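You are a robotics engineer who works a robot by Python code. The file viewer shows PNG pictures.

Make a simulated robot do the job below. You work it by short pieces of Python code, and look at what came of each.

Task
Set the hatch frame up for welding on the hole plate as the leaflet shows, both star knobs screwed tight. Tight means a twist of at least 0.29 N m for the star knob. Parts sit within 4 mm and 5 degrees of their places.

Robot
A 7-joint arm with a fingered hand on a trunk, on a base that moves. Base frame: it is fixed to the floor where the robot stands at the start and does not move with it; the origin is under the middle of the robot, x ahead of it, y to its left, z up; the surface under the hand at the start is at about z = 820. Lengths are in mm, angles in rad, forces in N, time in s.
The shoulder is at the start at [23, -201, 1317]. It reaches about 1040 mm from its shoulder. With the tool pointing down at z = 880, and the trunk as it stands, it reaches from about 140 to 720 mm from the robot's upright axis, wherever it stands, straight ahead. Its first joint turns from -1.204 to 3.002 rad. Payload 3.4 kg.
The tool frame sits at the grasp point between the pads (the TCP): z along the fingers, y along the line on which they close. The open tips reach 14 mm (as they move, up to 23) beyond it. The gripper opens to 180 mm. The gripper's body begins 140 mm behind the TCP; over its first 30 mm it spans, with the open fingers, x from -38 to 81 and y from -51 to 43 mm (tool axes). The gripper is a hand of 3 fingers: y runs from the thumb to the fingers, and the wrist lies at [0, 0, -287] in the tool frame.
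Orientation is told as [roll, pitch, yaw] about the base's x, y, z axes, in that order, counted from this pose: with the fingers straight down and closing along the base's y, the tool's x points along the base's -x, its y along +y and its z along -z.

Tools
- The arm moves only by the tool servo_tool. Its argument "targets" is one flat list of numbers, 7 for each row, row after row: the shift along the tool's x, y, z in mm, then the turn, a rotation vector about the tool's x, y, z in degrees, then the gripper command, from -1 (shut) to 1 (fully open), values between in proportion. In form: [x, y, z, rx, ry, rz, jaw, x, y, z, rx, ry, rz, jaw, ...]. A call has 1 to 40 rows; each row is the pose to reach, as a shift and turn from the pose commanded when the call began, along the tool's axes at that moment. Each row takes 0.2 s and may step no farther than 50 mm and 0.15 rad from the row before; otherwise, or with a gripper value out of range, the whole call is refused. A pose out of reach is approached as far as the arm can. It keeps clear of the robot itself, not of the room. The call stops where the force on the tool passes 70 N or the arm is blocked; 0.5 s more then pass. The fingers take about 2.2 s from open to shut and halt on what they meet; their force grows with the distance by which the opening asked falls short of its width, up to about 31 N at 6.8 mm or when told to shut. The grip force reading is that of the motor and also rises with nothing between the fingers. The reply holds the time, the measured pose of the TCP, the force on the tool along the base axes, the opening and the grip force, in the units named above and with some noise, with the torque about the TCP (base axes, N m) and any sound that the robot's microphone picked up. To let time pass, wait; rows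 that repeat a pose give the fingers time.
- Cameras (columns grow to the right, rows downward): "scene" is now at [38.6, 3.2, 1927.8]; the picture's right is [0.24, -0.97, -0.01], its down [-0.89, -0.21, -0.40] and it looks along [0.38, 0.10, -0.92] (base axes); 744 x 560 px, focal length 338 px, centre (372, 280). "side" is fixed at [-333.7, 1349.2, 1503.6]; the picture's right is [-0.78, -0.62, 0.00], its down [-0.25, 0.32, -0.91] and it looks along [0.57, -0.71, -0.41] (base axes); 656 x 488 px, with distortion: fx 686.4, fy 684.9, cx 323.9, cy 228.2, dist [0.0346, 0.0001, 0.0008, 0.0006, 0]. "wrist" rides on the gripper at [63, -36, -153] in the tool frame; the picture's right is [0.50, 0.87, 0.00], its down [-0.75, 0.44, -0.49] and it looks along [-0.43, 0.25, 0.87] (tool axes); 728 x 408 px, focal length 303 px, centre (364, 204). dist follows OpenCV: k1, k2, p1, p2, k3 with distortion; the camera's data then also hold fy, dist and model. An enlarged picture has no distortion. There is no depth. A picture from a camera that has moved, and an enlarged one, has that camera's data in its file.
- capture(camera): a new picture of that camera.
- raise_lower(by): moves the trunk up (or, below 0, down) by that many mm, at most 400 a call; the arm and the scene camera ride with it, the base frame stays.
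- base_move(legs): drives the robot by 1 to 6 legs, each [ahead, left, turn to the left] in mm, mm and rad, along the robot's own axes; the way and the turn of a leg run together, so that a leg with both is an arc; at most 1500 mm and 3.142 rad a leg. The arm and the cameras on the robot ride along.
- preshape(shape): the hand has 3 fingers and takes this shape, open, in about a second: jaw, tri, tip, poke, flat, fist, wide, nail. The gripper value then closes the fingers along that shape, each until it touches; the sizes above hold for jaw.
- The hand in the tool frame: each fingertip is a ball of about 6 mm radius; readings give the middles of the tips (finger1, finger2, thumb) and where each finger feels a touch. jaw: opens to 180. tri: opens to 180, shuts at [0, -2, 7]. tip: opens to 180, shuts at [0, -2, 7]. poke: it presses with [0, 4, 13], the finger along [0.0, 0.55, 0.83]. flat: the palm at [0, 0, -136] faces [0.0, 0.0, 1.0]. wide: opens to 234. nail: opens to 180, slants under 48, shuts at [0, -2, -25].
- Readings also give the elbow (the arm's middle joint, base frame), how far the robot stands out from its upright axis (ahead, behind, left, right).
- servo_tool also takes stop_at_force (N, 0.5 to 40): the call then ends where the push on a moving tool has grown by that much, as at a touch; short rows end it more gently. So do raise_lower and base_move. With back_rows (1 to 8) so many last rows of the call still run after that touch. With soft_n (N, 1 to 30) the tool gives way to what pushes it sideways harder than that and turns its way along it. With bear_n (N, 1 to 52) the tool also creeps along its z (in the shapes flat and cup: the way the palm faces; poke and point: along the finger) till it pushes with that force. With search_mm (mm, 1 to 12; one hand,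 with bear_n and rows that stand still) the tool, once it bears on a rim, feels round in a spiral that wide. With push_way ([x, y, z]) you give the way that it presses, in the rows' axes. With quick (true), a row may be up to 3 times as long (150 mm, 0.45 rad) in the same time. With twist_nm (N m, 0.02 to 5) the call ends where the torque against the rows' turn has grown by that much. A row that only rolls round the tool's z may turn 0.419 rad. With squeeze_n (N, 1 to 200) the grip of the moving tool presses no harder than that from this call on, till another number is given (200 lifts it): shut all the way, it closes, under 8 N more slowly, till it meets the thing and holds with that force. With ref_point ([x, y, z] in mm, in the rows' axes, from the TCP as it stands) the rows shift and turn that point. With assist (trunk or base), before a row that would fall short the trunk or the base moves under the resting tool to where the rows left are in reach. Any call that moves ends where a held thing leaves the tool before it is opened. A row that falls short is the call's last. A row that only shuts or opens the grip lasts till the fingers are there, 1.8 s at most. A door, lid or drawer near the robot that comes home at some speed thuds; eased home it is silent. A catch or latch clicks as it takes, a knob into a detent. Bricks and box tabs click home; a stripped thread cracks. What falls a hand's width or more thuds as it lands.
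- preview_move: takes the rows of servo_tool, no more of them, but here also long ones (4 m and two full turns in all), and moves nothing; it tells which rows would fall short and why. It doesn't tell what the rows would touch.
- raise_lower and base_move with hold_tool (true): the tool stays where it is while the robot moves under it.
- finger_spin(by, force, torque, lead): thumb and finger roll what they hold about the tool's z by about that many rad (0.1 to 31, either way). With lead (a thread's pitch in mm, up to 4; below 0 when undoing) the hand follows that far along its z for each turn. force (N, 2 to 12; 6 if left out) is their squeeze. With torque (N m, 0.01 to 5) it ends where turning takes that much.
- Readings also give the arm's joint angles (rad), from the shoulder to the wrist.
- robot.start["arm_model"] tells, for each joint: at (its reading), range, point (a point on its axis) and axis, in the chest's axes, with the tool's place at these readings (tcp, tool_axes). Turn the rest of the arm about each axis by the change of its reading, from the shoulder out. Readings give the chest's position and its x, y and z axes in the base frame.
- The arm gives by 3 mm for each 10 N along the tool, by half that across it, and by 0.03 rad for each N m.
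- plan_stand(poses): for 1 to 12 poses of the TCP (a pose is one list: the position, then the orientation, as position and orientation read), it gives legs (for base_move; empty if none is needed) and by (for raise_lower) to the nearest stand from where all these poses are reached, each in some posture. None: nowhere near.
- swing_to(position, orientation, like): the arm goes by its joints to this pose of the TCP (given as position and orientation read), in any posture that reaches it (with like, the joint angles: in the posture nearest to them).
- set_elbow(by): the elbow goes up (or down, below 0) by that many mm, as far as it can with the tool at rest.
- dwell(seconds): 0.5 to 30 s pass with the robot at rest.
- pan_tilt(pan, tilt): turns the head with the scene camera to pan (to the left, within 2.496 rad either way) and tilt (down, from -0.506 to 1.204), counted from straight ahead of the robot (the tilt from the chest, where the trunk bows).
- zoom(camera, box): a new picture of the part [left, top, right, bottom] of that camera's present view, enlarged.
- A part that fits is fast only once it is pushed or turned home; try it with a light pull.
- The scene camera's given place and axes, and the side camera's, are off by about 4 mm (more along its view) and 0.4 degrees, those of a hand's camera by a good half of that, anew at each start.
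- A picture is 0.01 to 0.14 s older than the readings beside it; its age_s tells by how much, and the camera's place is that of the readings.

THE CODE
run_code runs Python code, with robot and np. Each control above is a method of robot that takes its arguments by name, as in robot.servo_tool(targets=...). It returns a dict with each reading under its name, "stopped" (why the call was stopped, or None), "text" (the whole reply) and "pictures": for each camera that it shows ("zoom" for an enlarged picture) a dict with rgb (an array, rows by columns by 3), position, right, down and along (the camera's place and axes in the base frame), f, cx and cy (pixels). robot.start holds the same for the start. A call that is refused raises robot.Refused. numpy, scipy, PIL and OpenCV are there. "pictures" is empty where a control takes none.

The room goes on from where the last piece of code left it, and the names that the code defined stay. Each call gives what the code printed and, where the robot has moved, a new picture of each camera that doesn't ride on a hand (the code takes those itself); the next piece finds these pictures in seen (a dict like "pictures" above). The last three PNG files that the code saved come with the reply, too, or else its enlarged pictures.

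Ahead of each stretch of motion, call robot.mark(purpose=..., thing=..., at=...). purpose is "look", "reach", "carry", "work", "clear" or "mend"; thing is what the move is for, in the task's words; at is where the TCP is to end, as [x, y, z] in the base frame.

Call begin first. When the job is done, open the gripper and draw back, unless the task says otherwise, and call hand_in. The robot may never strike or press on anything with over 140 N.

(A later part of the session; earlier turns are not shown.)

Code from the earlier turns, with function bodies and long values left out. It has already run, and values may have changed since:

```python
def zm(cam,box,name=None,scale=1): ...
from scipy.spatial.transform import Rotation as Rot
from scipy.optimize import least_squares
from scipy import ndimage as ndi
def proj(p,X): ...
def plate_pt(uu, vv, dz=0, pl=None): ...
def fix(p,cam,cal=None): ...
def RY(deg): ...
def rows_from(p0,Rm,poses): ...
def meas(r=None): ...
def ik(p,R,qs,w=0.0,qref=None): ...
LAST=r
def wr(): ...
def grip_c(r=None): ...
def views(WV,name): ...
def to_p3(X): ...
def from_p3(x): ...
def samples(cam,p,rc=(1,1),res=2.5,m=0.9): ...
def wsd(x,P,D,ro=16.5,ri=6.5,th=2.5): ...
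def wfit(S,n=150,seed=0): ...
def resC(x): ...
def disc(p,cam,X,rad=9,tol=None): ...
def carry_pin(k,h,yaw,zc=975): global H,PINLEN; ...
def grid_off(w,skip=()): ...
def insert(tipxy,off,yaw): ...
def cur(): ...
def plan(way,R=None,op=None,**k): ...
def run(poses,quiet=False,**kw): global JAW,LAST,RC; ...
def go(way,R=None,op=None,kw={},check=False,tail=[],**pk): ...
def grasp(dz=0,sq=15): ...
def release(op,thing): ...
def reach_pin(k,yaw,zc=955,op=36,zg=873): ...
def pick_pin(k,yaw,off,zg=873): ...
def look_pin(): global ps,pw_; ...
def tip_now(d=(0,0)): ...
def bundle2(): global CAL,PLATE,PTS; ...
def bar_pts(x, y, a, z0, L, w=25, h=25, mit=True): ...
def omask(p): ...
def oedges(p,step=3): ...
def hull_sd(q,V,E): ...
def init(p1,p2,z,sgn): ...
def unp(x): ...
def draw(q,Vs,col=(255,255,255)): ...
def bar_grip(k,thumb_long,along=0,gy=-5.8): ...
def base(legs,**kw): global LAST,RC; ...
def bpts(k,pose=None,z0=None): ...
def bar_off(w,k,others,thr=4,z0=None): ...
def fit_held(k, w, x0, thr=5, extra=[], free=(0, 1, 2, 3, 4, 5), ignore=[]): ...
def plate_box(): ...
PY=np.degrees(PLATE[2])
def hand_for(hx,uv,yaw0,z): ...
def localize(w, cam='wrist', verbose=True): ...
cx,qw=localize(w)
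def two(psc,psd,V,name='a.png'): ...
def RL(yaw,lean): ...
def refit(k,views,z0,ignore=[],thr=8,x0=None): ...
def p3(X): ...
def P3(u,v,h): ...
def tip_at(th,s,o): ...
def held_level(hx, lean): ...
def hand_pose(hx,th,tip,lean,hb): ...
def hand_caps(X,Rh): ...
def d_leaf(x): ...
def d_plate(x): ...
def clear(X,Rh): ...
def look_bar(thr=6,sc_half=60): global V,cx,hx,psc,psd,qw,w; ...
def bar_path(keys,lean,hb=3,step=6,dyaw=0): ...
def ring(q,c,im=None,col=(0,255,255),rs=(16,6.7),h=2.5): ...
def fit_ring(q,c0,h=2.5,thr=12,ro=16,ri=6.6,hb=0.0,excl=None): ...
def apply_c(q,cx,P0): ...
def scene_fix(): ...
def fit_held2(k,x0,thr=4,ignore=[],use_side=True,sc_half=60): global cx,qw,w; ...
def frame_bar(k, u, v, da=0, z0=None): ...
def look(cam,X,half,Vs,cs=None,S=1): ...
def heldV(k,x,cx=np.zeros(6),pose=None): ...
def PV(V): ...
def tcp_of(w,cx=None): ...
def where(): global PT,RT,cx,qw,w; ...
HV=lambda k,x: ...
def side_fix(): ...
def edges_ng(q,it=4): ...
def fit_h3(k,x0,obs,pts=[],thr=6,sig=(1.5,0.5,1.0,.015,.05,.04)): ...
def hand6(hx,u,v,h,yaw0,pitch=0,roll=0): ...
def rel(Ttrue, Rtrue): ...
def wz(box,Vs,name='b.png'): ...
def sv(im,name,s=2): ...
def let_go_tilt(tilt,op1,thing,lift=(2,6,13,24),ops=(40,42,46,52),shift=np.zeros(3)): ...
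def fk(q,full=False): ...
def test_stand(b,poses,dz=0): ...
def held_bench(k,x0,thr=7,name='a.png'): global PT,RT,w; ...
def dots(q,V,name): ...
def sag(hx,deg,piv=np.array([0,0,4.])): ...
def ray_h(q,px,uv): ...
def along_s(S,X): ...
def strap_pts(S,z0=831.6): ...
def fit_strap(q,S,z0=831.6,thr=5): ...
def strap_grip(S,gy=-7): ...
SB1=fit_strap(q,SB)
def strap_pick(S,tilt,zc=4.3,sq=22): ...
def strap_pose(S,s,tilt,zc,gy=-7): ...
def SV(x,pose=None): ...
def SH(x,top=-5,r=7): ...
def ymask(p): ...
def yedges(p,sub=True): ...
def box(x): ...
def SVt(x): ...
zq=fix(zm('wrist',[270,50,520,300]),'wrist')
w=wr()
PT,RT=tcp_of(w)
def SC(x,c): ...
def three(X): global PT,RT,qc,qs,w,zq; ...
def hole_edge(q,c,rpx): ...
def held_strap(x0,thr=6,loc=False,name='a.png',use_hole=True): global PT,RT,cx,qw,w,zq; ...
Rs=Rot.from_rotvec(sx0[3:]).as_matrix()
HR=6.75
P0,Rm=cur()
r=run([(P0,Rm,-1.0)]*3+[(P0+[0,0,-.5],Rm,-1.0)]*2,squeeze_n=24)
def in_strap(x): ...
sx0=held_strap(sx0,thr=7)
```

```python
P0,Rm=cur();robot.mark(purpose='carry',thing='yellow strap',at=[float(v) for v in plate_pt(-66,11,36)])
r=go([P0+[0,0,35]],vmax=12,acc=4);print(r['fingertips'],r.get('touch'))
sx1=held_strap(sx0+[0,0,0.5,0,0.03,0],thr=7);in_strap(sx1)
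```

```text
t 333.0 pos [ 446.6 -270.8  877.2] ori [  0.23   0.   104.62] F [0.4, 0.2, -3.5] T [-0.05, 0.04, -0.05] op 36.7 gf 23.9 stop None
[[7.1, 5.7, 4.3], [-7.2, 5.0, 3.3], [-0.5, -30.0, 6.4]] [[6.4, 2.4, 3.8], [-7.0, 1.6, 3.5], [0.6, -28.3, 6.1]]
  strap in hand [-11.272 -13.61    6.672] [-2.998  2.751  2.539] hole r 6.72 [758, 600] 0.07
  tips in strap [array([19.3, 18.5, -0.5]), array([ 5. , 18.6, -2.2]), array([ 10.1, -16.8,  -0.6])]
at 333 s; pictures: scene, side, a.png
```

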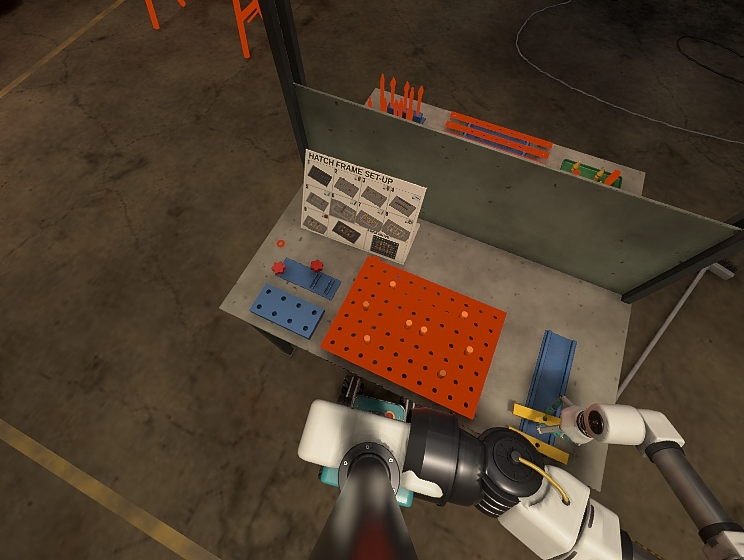

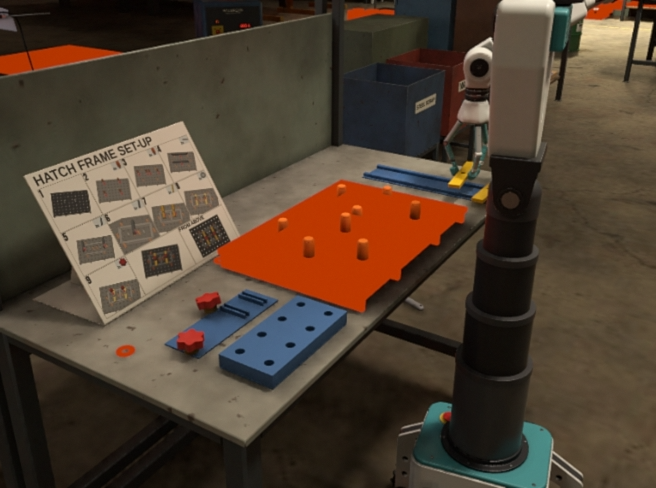

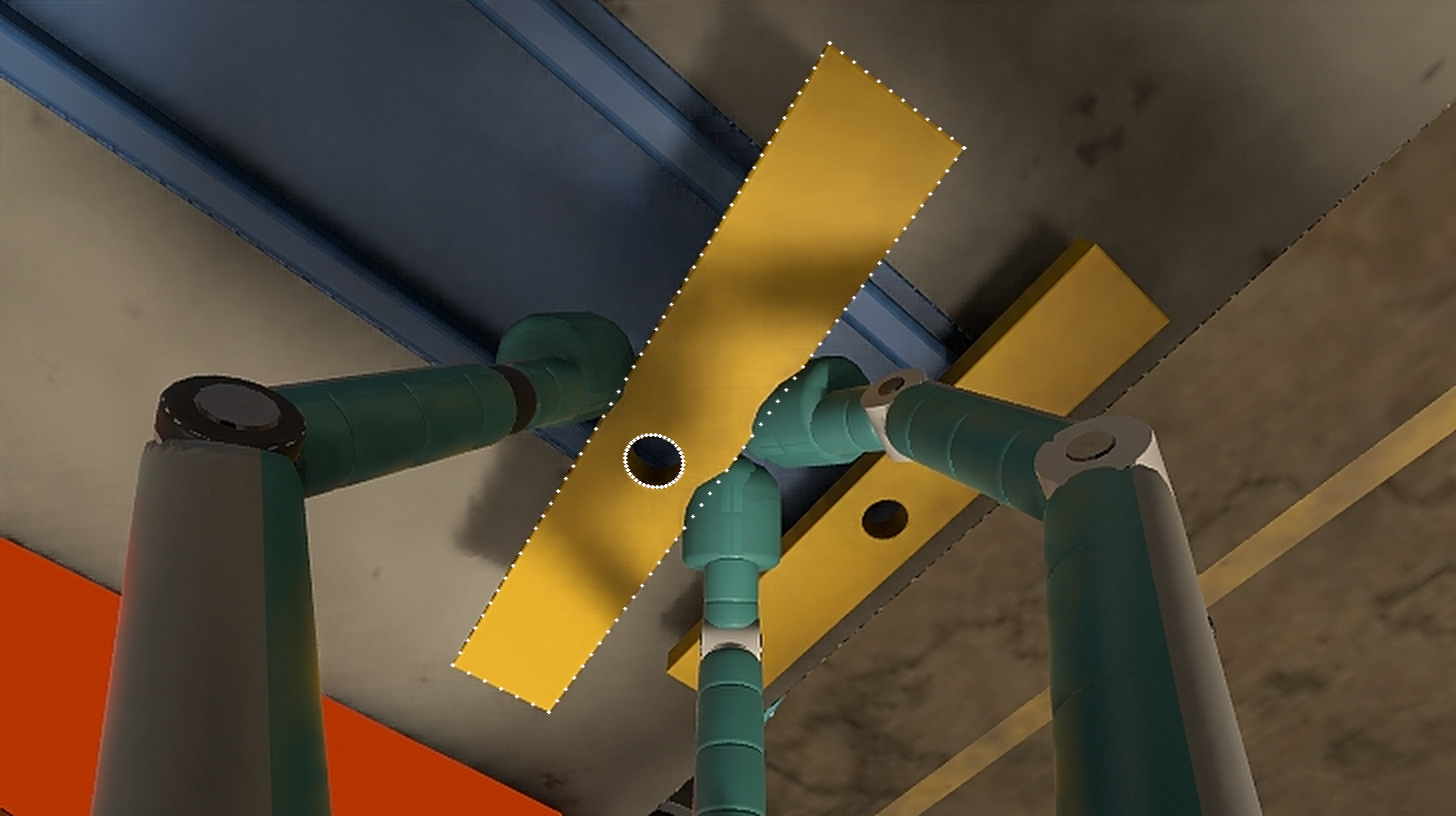

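```python
sxp=sag(sx1,1.5,np.array([0,0,5.]))
Tt,Rt=hand6(sxp,-75,0,70,PY+180);T,R=rel(Tt,Rt);P0,Rm=cur();print(T)
r=go([[P0[0],P0[1]+10,962],[T[0],T[1]-20,962],T],R,rad=55,vmax=40,acc=7,turn=(0.12,0.85),check=True);print(r['fingertips'],r['joint angles'])
sx2=held_strap(sxp,thr=7,loc=True);in_strap(sx2);print(PV(SV(sx2)),PV([PT+RT@sx2[:3]]))
```

```text
[509.558 250.412 934.008]
t 337.9 pos [511.  252.7 933. ] ori [  -3.15   -4.01 -171.14] F [0.2, -0.1, -3.1] T [-0.06, -0.07, -0.01] op 36.6 gf 23.9 stop None
[[9.2, 5.4, 3.8], [-5.2, 5.9, 3.1], [-0.5, -30.0, 6.4]] [1.288, 0.548, -1.515, 1.92, -1.766, 1.515, -0.058]
  localize 9 [ 1.567 -0.849 -0.064] [ 0.045 -0.061 -0.063] res px 0.1
  true tcp [513.4 250.7 933. ] [-59.9  14.1] yaw -171.51
  strap in hand [-10.326 -13.143   6.76 ] [-1.397  3.099 -0.468] hole r 6.77 [726, 577] 0.082
  tips in strap [array([19.5, 18.8, -1.4]), array([ 5.1, 19.2, -2.9]), array([ 10. , -16.8,  -0.2])]
[[-53.2 -83.7  73.9]
 [-62.4  91.   70.7]
 [-92.3  89.4  71.7]
 [-83.2 -85.3  74.9]
 [-53.5 -83.9  63.9]
 [-62.7  90.8  60.8]
 [-92.6  89.2  61.7]
 [-83.5 -85.5  64.9]] [[-72.9   2.8  67.8]]
at 338 s; pictures: scene, side, a.png
```

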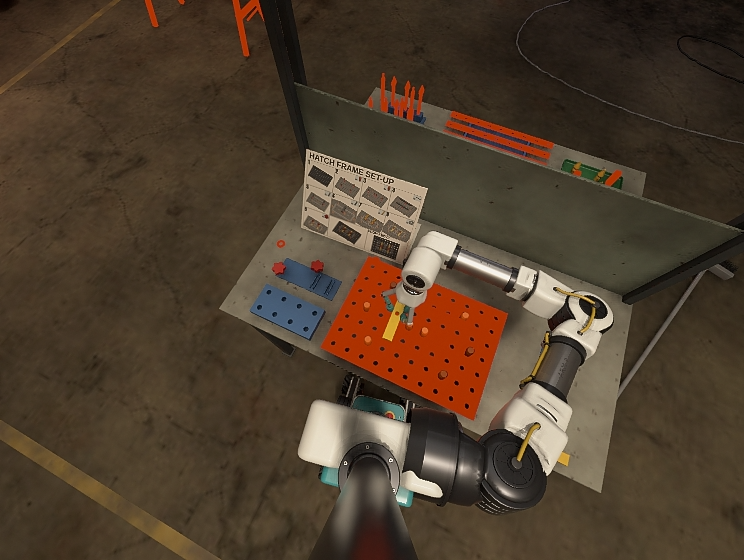

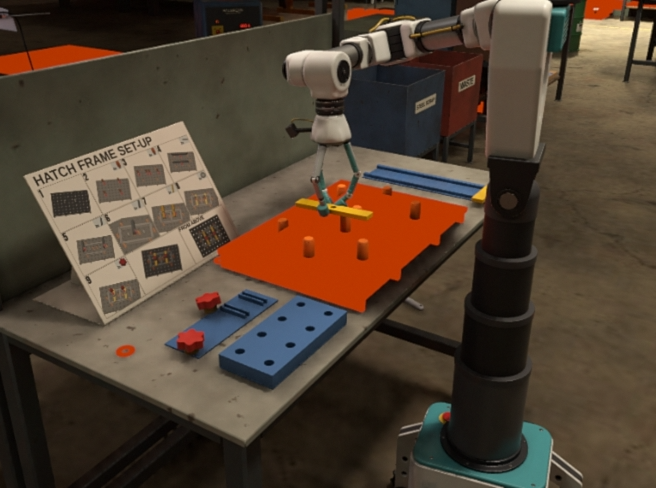

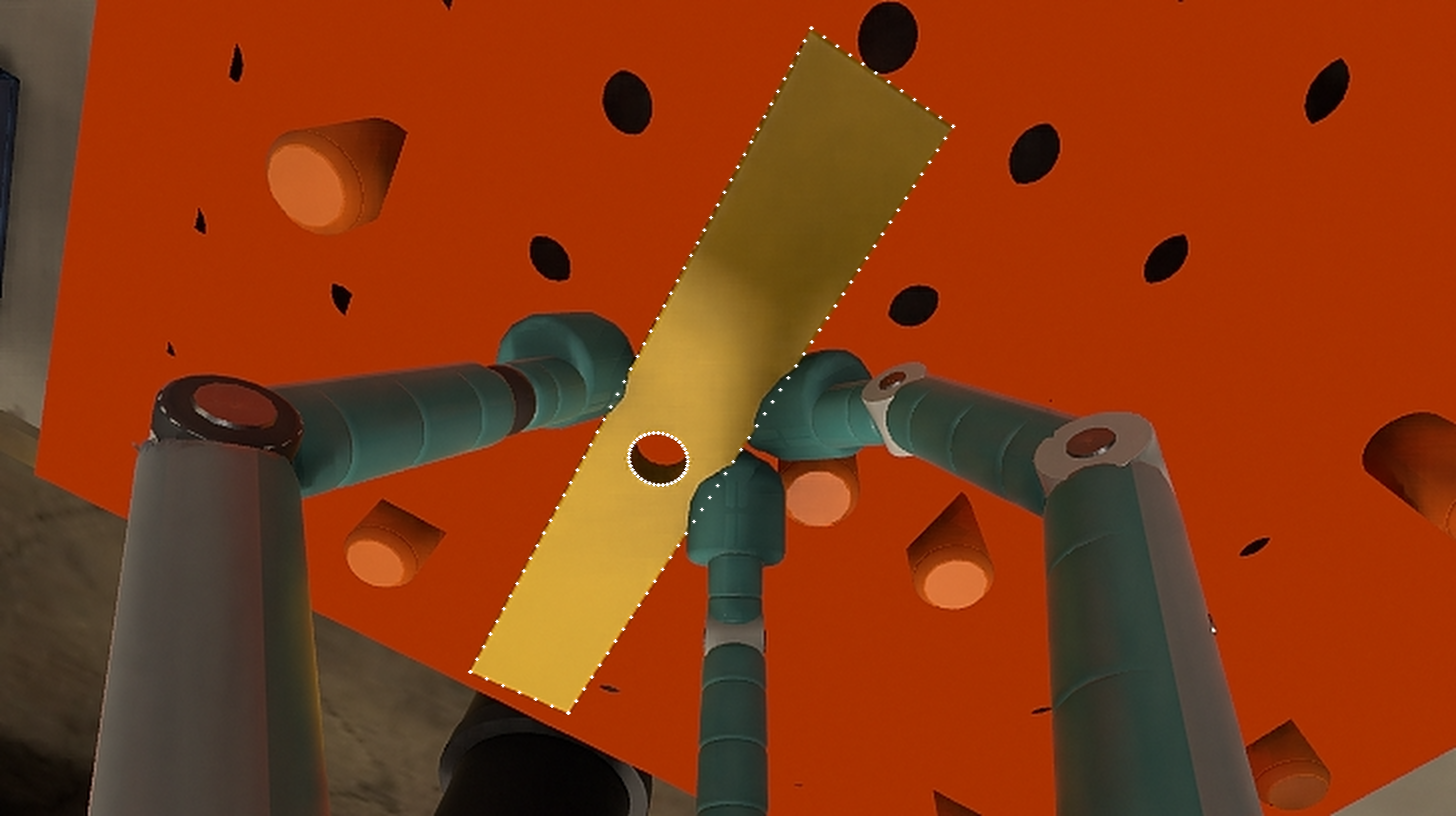

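```python
T,R=rel(*hand6(sx2,-75,0,57.5,PY+180));P0,_=cur();print(T-P0)
r=go([T],R,vmax=4,acc=2,minrows=4)
sx3=held_strap(sx2,thr=4,loc=True);in_strap(sx3);print(PV(SV(sx3))[4:],PV([PT+RT@sx3[:3]]))
def stud(u,h0=0,h1=50,r=6):
    th=np.linspace(0,2*np.pi,24,endpoint=False);return np.array([plate_pt(u+r*np.cos(t),r*np.sin(t),h) for t in th for h in (h0,h1)])
q2,_=look('side',plate_pt(-75,0,50),30,[]);dots(q2,[stud(-75),SV(sx3)],'c.png')
```

```text
[-3.701  1.293 -9.693]
t 339.9 pos [507.2 252.7 922.8] ori [  -0.97   -3.27 -174.24] F [-0.1, -0.1, -4.1] T [-0.06, -0.06, 0.01] op 36.6 gf 24.1 stop None
  localize 8 [ 2.491 -0.3    0.102] [0.019 0.009 0.027] res px 0.07
  true tcp [508.7 251.7 923.8] [-61.4   9.6] yaw -174.32
  strap in hand [-10.432 -13.097   6.926] [-1.323  3.784 -0.29 ] hole r 6.78 [627, 563] 0.085
  tips in strap [array([19.7, 18.6, -1.4]), array([ 4.3, 19. , -2.5]), array([ 10. , -16.8,  -0.3])]
[[-59.8 -88.6  52.1]
 [-59.6  86.4  53.6]
 [-89.6  86.4  53.5]
 [-89.8 -88.6  52. ]] [[-74.7  -1.1  57.8]]
at 340 s; pictures: scene, side, a.png, c.png
```

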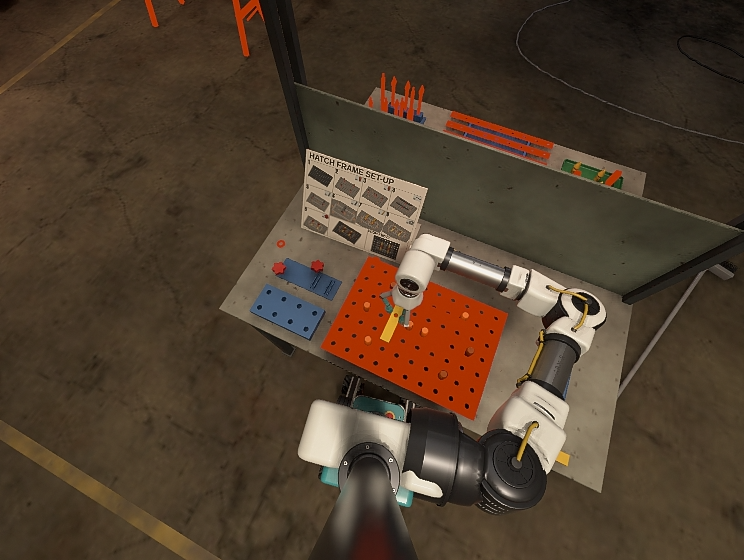

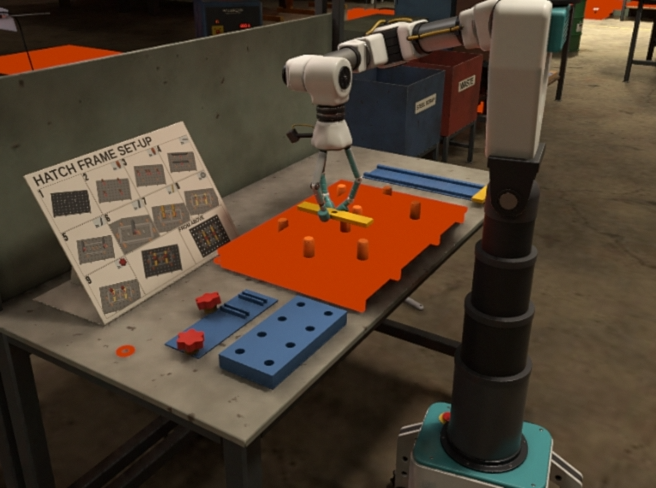

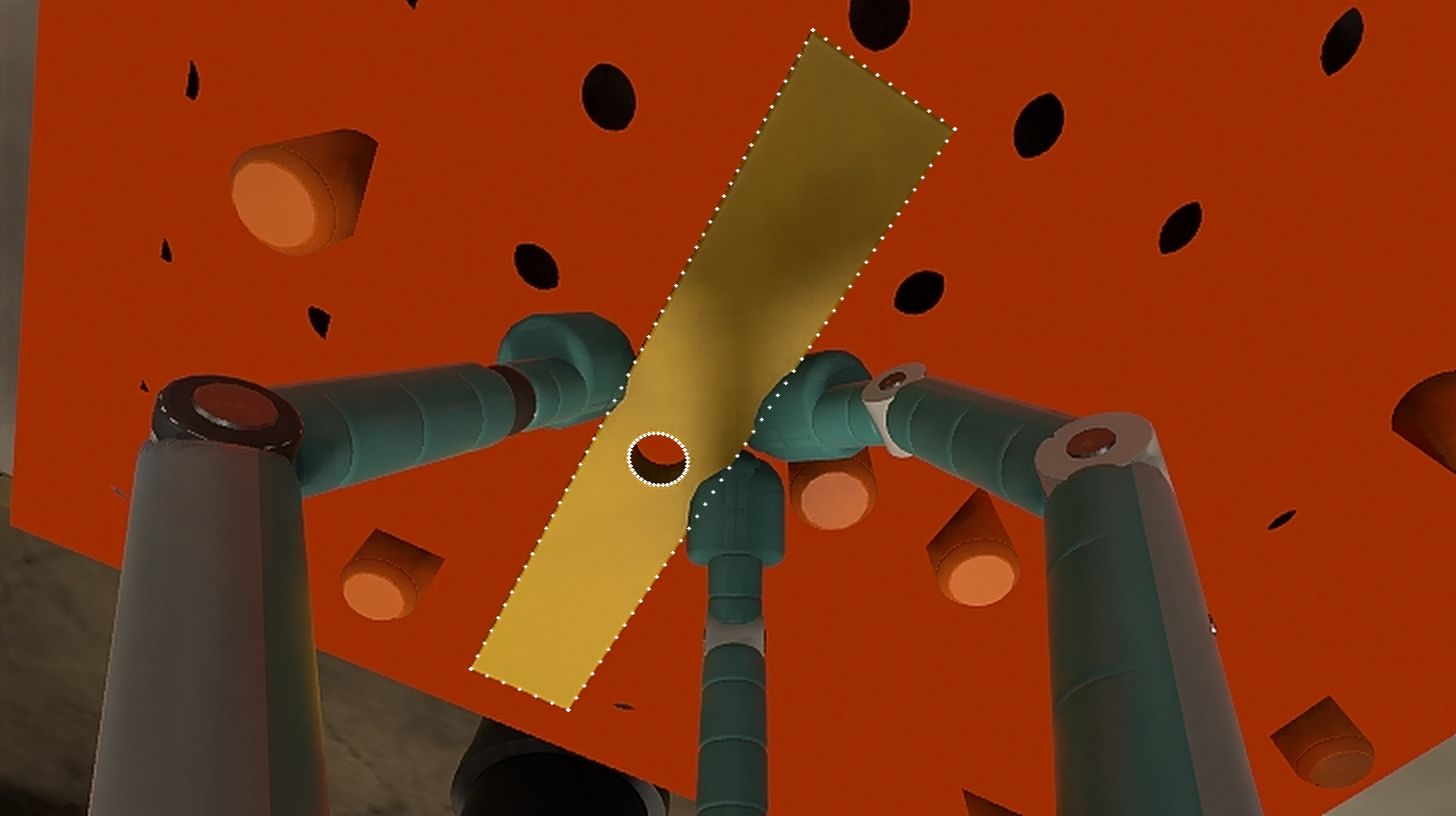

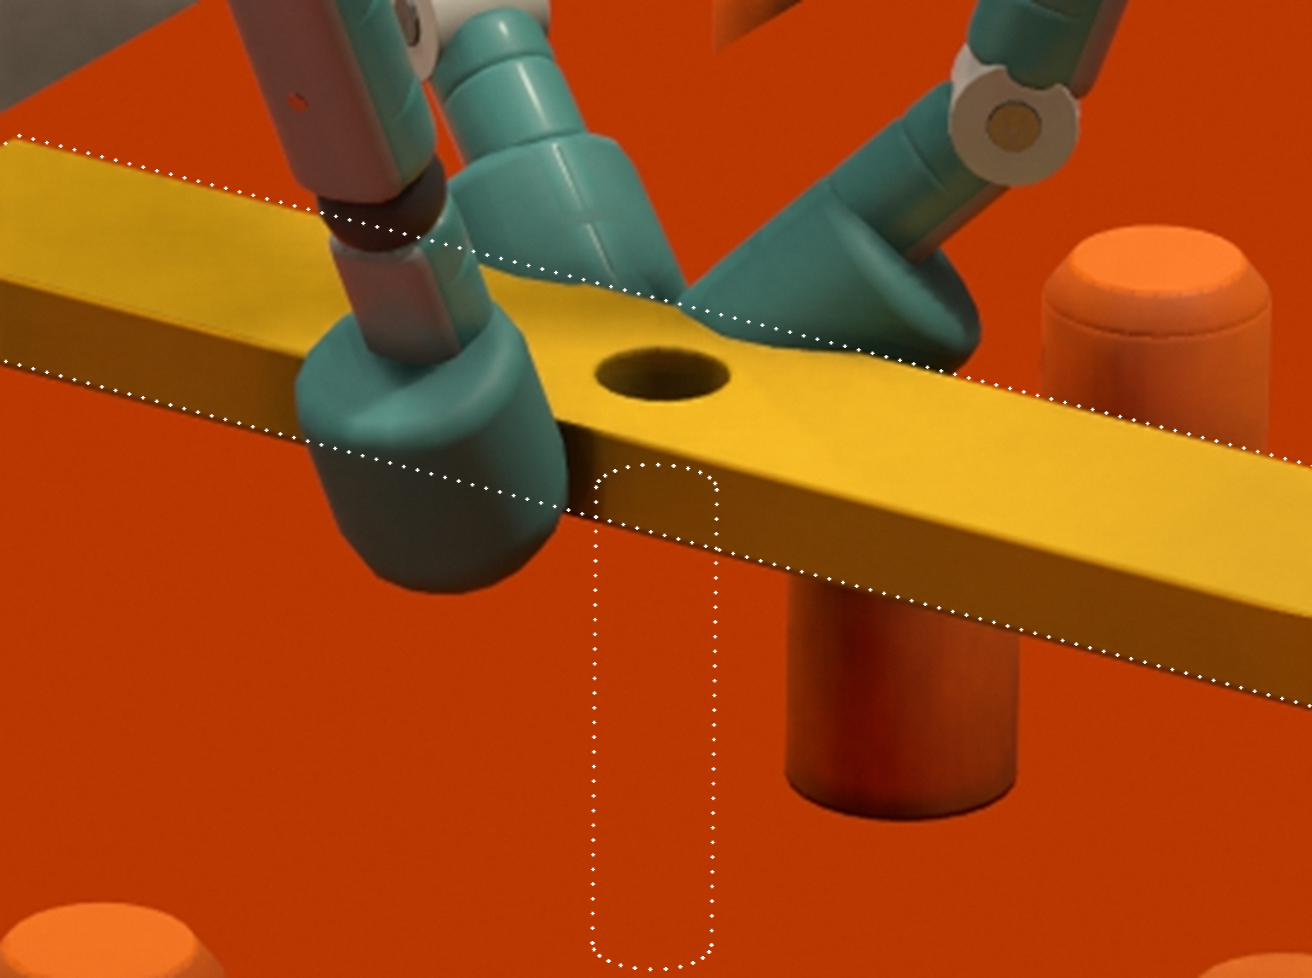

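```python
T,R=rel(*hand6(sx3,-75,0,28.0,PY+180));P0,_=cur();print(T-P0)
r=go([[T[0],T[1],P0[2]-0.6],T],R,kw=dict(stop_at_force=6),vmax=3,acc=1,rad=0.5,turn=(0,0.1))
sx4=held_strap(sx3,thr=4,loc=True,use_hole=False);in_strap(sx4);print(PV(SV(sx4))[4:],PV([PT+RT@sx4[:3]]))
q2,_=look('side',plate_pt(-75,0,40),30,[]);dots(q2,[stud(-75,35),SV(sx4)],'c.png')
```

```text
[  1.157   0.409 -29.957]
t 342.6 pos [508.6 252.5 895.9] ori [  -1.55   -3.38 -174.24] F [0.0, 0.2, -0.1] T [-0.03, -0.04, 0.02] op 36.6 gf 24.1 stop None
  localize 5 [ 1.994 -0.58   0.206] [0.03  0.033 0.01 ] res px 0.06
  true tcp [509.4 251.9 895.7] [-61.5  10.3] yaw -174.27
  strap in hand [-10.474 -13.062   6.713] [-0.518  3.456 -0.13 ] hole r 6.75 [653, 554] 0.059
  tips in strap [array([18.3, 19.3, -0.9]), array([ 4.4, 18.9, -2.6]), array([ 10. , -16.9,   0.1])]
[[-60.2 -88.1  24.8]
 [-59.6  86.9  24.7]
 [-89.6  87.   25.2]
 [-90.2 -88.   25.3]] [[-74.8  -0.5  30. ]]
at 343 s; pictures: scene, side, a.png, c.png
```

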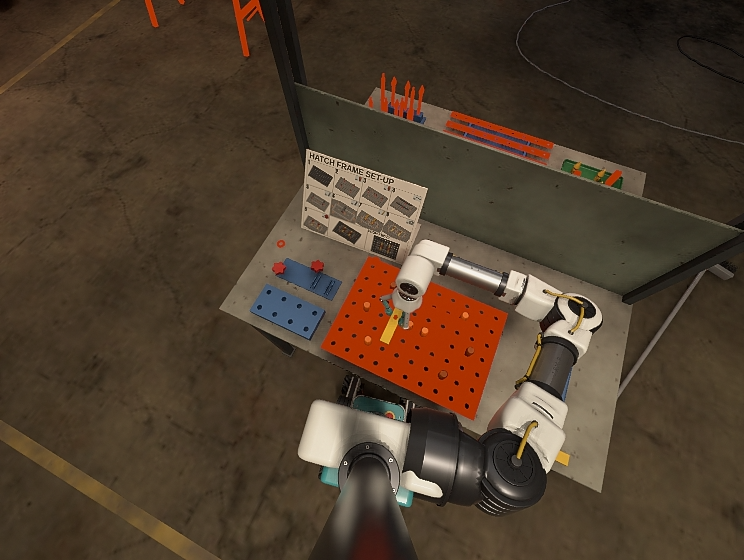

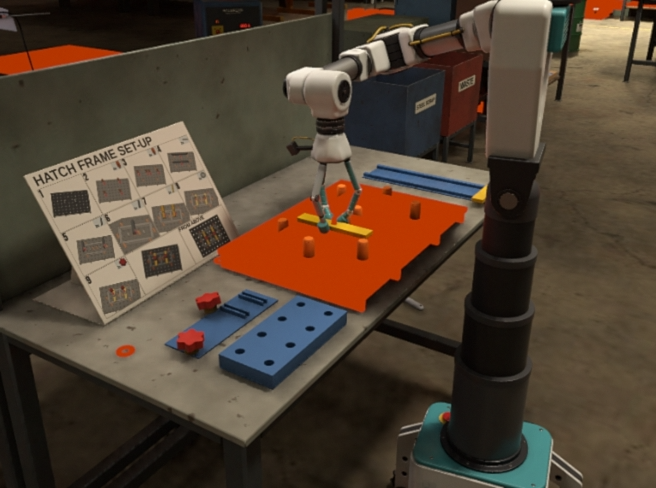

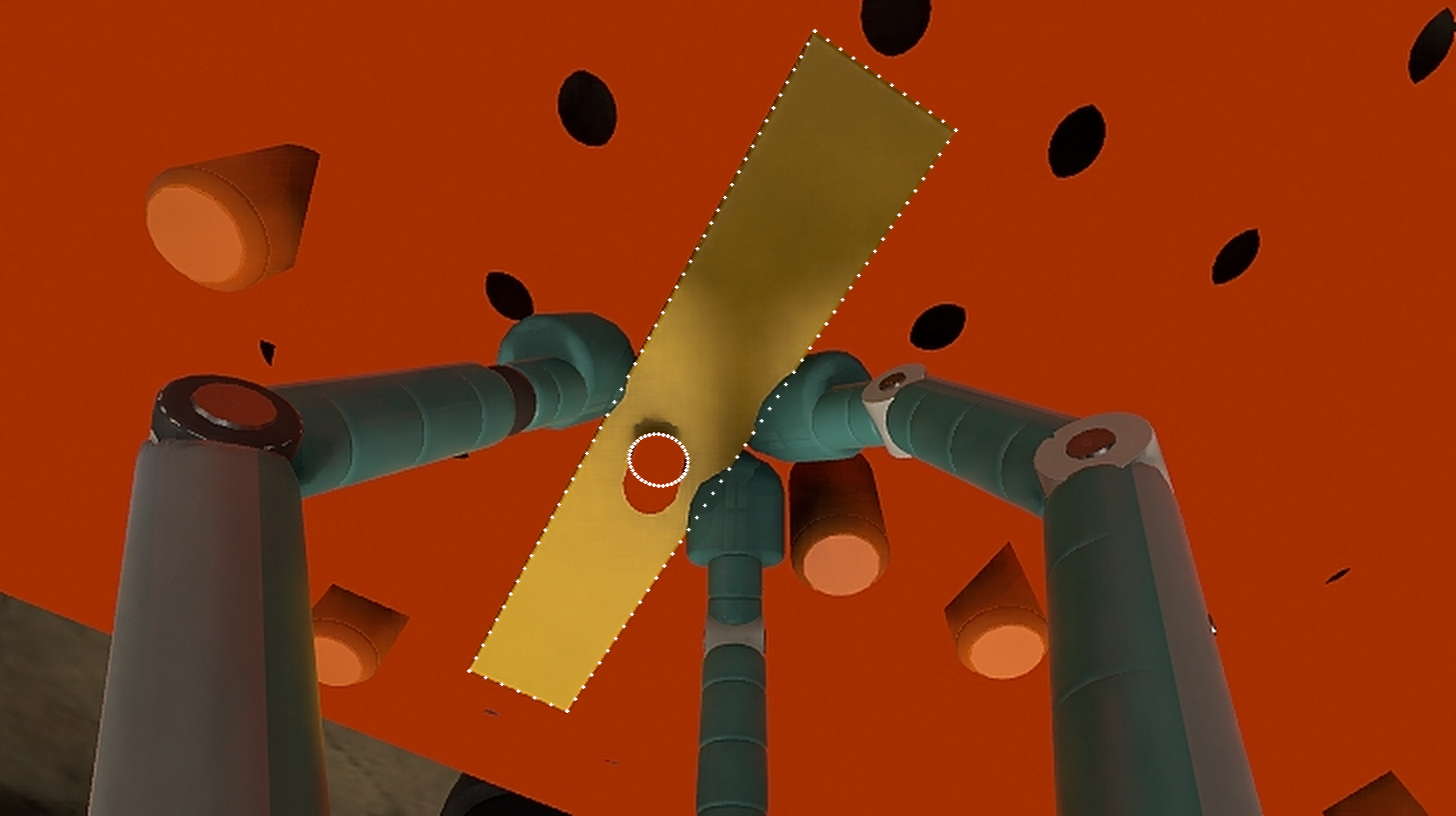

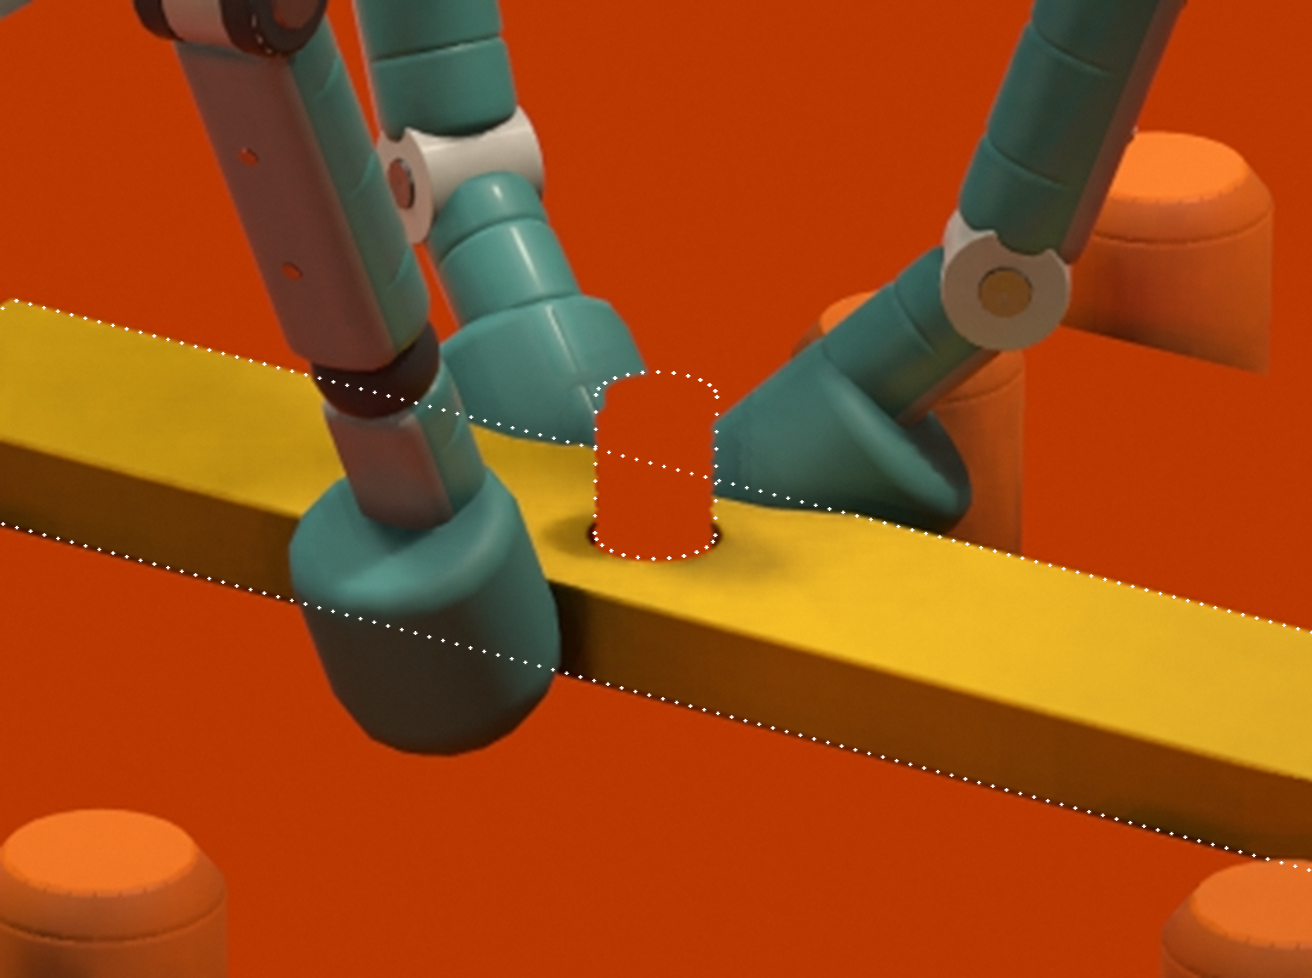

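```python
r=release(61,'yellow strap');print(r['fingertips'],r.get('touch'))
sx5=held_strap(sx4,thr=5,loc=True,use_hole=False);in_strap(sx5);print(PV(SV(sx5))[4:],PV([PT+RT@sx5[:3]]))
```

```text
t 345.1 pos [506.8 252.3 895.6] ori [  -1.55   -3.38 -174.24] F [0.3, 0.2, 0.1] T [0.01, 0.02, 0.01] op 62.4 gf 0.0 stop None
[[32.1, 18.3, 6.8], [-32.1, 18.4, 6.7], [0.8, -38.6, 6.2]] None
  localize 4 [ 1.689 -1.122 -0.335] [0.023 0.025 0.033] res px 0.07
  true tcp [509.2 251.2 896.1] [-60.9  10. ] yaw -174.3
  strap in hand [-10.251 -13.35    6.961] [-0.309  3.46  -0.104] hole r 6.75 [660, 692] 0.059
  tips in strap [array([42.2, 31.7,  2.6]), array([-21.9,  31.7,  -1.4]), array([ 11.1, -25.2,  -0.2])]
[[-60.  -88.1  25. ]
 [-59.2  86.9  24.7]
 [-89.2  87.   25.4]
 [-90.  -88.   25.7]] [[-74.5  -0.5  30.2]]
at 345 s; pictures: scene, side, a.png
```

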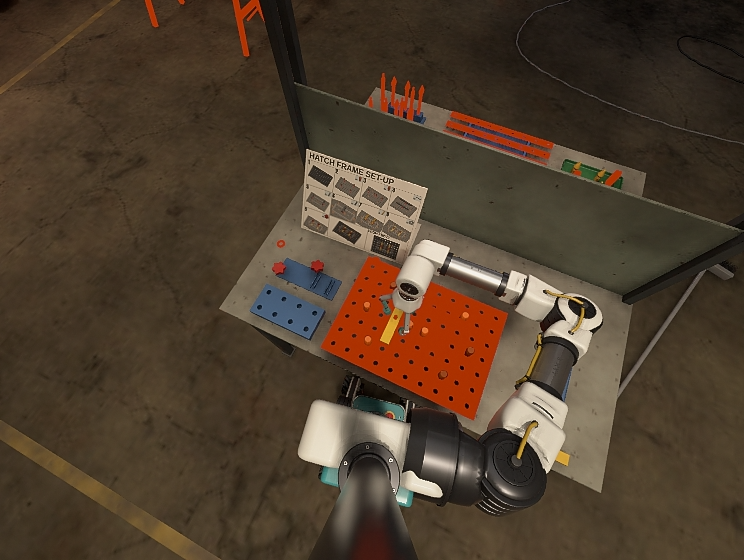

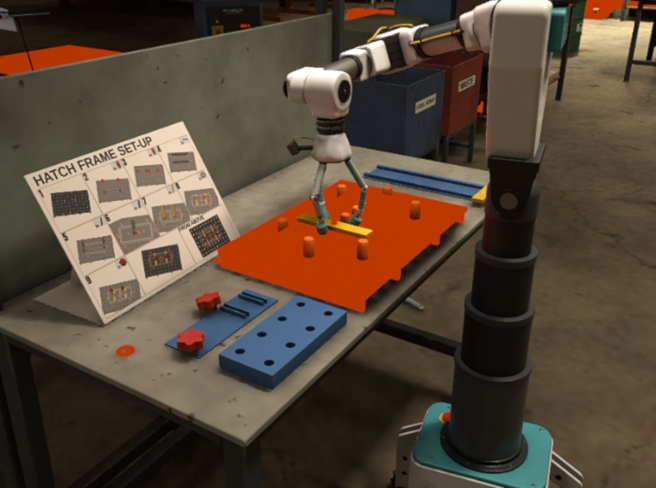

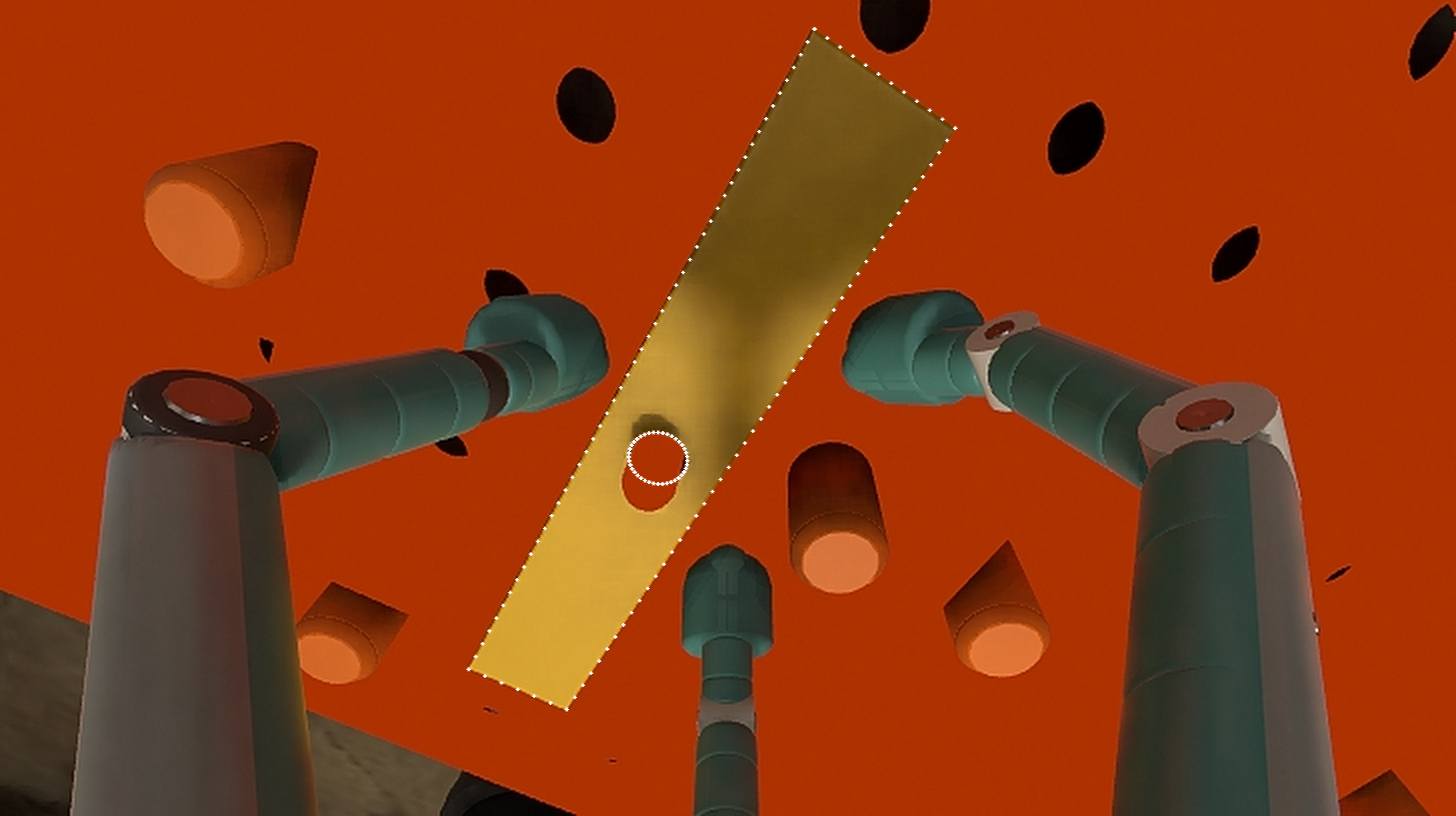

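```python
P0,Rm=cur();G,gyaw=strap_grip(SB1);print(G,gyaw)
for yw in (6,-4):
    poses=[(P0+[0,0,60],Rm,0),(np.r_[(P0+G)[:2]/2,960],RY(140),0),(G+[0,0,950],RY(gyaw),0),(G+[0,0,843],RY(gyaw),0),(G+[0,0,960],RY(gyaw),0),(plate_pt(200,-40,100),RY(50),0),(plate_pt(62,0,75),RY(yw),0),(plate_pt(62,0,36),RY(yw),0)]
    t=robot.preview_move(targets=rows_from(P0,Rm,poses));print(yw,t['text'])
```

```text
[ 383.36  -274.872    0.   ] 95.96400595084657
6 would fall short: row 3 (row 3: joint 4 at its end (1 is at the shoulder); short by 270.0 mm and 0.768 rad; another posture of the arm reaches the last pose; with assist the robot looks for a place from which the rows are in reach)
fingertips at the last pose, as now bent (base frame): [[479.0, 144.0, 887.0], [543.0, 151.0, 887.0], [517.0, 91.0, 887.0]]
-4 would fall short: row 3 (row 3: joint 4 at its end (1 is at the shoulder); short by 270.0 mm and 0.768 rad; another posture of the arm reaches the last pose; with assist the robot looks for a place from which the rows are in reach)
fingertips at the last pose, as now bent (base frame): [[482.0, 150.0, 887.0], [546.0, 146.0, 887.0], [510.0, 91.0, 887.0]]
at 345 s; pictures: scene, side
```

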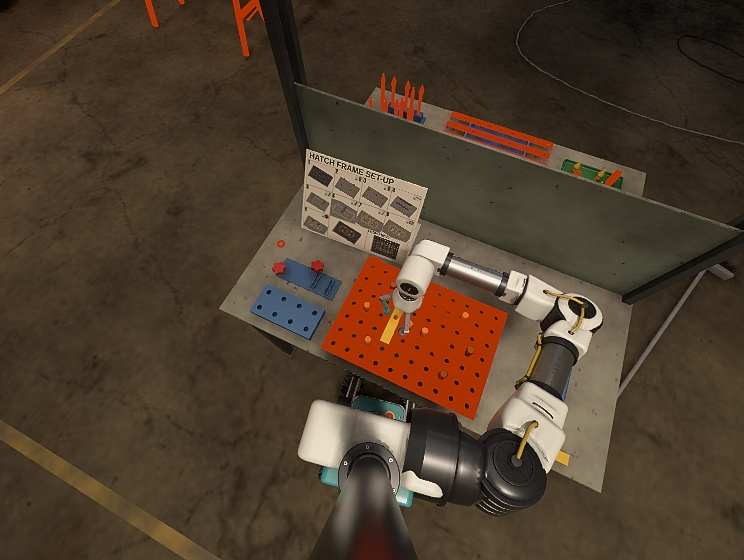

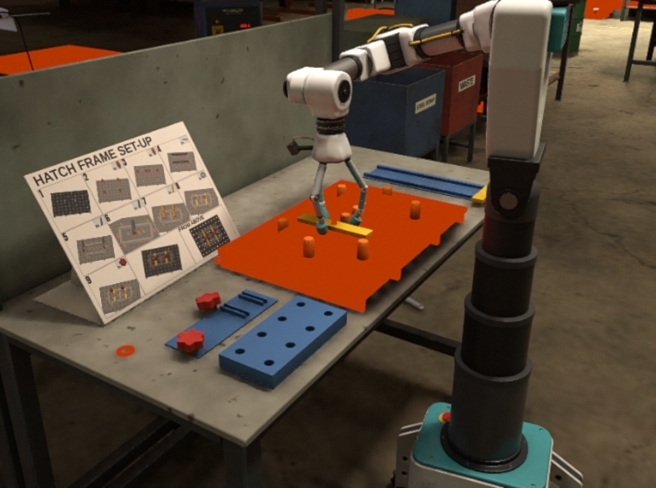

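```python
def test_stand(b,poses,dz=0):
    Rz=Rot.from_euler('z',b[2]).as_matrix();C=np.array([b[0],b[1],1330+dz])+Rz@[5,-8,0]
    for n,p,yaw in poses:
        best=None
        for q7 in (-2,0,2):
            qq,e,el=ik(Rz.T@(np.array(p)-C),Rz.T@RY(yaw),np.array([1.25,1.1,-1.45,1.4,-1.75,1.42,q7]))
            if best is None or e<best[1]-0.5: best=(qq,e,el)
        qq,e,el=best;print('  ',n,round(yaw),np.degrees(qq).round(0),'err',e.round(1),'elbow',(C+Rz@el).round(0))
PS=[('B',G+[0,0,843],96),('Bup',G+[0,0,960],96),('Rstud',plate_pt(62,0,36),6),('Lstud',plate_pt(-75,0,36),96),('w1',[549,782,800],96),('w2',[670,442,800],96),('w2b',[620,515,800],96),('k1',[457,714,850],96),('k2',[537,603,850],96)]
test_stand((0,470,0.42),PS)
print(robot.plan_stand(poses=[[float(v) for v in p]+[0,0,float(np.radians(y))] for n,p,y in PS])['text'])
```

```text
B 96 [-11. 104. -90.  68.  19.  38. -87.] err 0.0 elbow [ 269.  -48. 1392.]
   Bup 96 [ -3. 117. -96.  74.  12.  44. -83.] err 0.0 elbow [ 252.  -28. 1481.]
   Rstud 6 [ -1. 103. -36. 102. -83.  52. 113.] err 0.0 elbow [ 283.  -40. 1399.]
   Lstud 96 [  53.   83.  -74.  110. -101.   73.   46.] err 0.0 elbow [ 318.  -23. 1296.]
   w1 96 [  70.    1.  -92.   37. -100.   73.   56.] err 0.0 elbow [ 422.  468. 1199.]
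   w2 96 [ 67.  43. -89.  62. -98.  69.  38.] err 0.0 elbow [ 456.  188. 1217.]
   w2b 96 [  68.   38.  -91.   68. -100.   70.   50.] err 0.0 elbow [ 463.  220. 1214.]
   k1 96 [  76.   17.  -98.   76. -100.   75.   80.] err 0.0 elbow [ 469.  371. 1236.]
   k2 96 [  75.   32.  -96.   80. -100.   74.   68.] err 0.0 elbow [ 477.  267. 1240.]
legs: [[75.0, 225.0, 0.0]]
by: -300.0
at 345 s; pictures: scene, side
```

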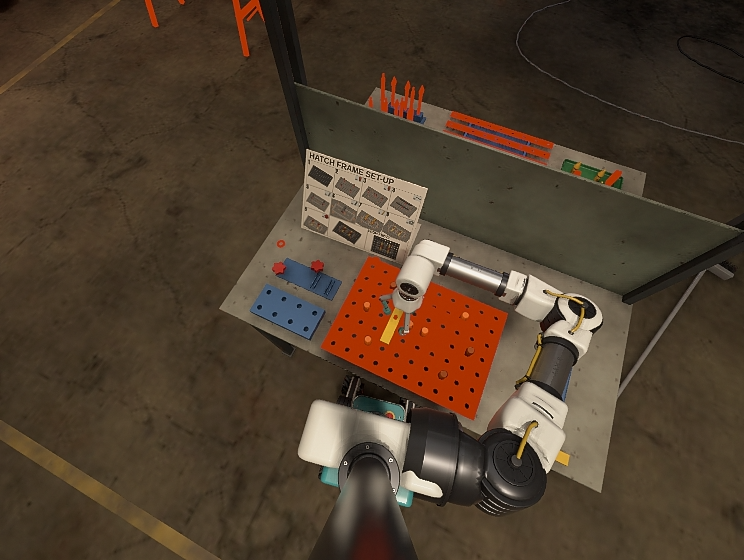

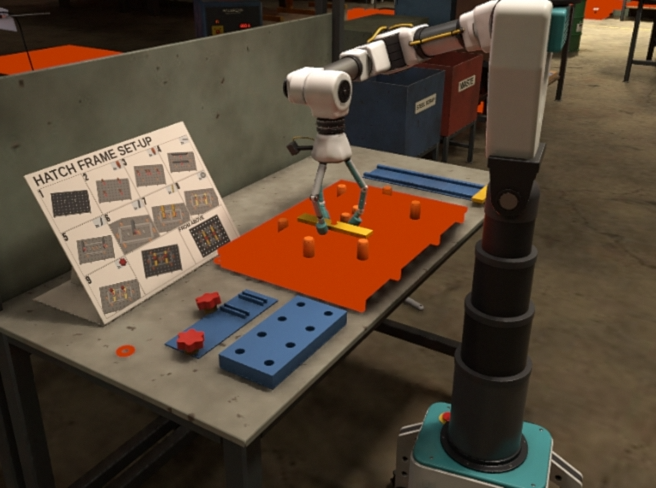

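```python
P0,Rm=cur();robot.mark(purpose='clear',thing='yellow strap',at=[float(P0[0]),float(P0[1]),960.])
r=go([[P0[0],P0[1],962]],RY(184),turn=(0.4,1),vmax=25,acc=8)
G,gyaw=strap_grip(SB1);robot.mark(purpose='reach',thing='yellow strap',at=[float(G[0]),float(G[1]),843.])
r=base([[-33,358,0.06]],hold_tool=True);RC=meas()[1];print(r['text'])
P0,Rm=cur()
poses=[(np.r_[(P0+G)[:2]/2,962],RY(140),0),(G+[0,0,950],RY(gyaw),0),(G+[0,0,843],RY(gyaw),0),(G+[0,0,960],RY(gyaw),0),(plate_pt(200,-40,100),RY(50),0),(plate_pt(62,0,75),RY(-4),0),(plate_pt(62,0,36),RY(-4),0)]
print(robot.preview_move(targets=rows_from(P0,Rm,poses))['text'])
```

```text
t 346.8 pos [507.6 251.9 960. ] ori [   0.06   -0.17 -175.73] F [-1.0, -1.0, 0.0] T [0.02, -0.02, 0.03] op 61.5 gf 0.0 stop None
t 354.6 pos [506.  256.3 959.8] ori [   0.11    0.   -175.84] F [0.3, -0.5, 0.2] T [0.01, 0.03, -0.01] op 61.5 gf 0.1 stop None
  base [-0.6, 475.1, 0.355] [1.278, 1.429, -1.436, 1.939, -1.676, 1.438, -0.771]
t: 354.6
position: [506.0, 256.3, 959.8]
orientation: [0.002, 0.0, -3.069]
contact_force: [0.3, -0.5, 0.2]
wrist_torque: [0.01, 0.03, -0.01]
opening: 61.5
gripper_force: 0.1
shape: jaw
fingertips: [[32.1, 18.3, 6.8], [-32.1, 18.4, 6.7], [-0.2, -36.9, 7.6]]
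joint angles: [1.278, 1.429, -1.436, 1.939, -1.676, 1.438, -0.771]
elbow: [302.1, -30.9, 1300.2]
trunk travel left (down, up): [-430.0, 113.0]
robot x, y, heading: [-0.6, 475.1, 0.355]
stands out: [492.0, 270.0, 263.0, 656.0]
chest position: [7.9, 468.9, 1323.9]
chest axes: [[0.9364, 0.3507, -0.0094], [-0.3506, 0.9365, 0.0057], [0.0108, -0.0021, 0.9999]]
head pan, tilt: [0.239, 1.162]
would fall short: row 6, 7 (row 6: joint 7 at its end (1 is at the shoulder); short by 31.0 mm and 1.204 rad; another posture of the arm reaches the last pose; with assist the robot looks for a place from which the rows are in reach)
fingertips at the last pose, as now bent (base frame): [[482.0, 148.0, 889.0], [546.0, 144.0, 889.0], [510.0, 90.0, 889.0]]
at 355 s; pictures: scene, side
```

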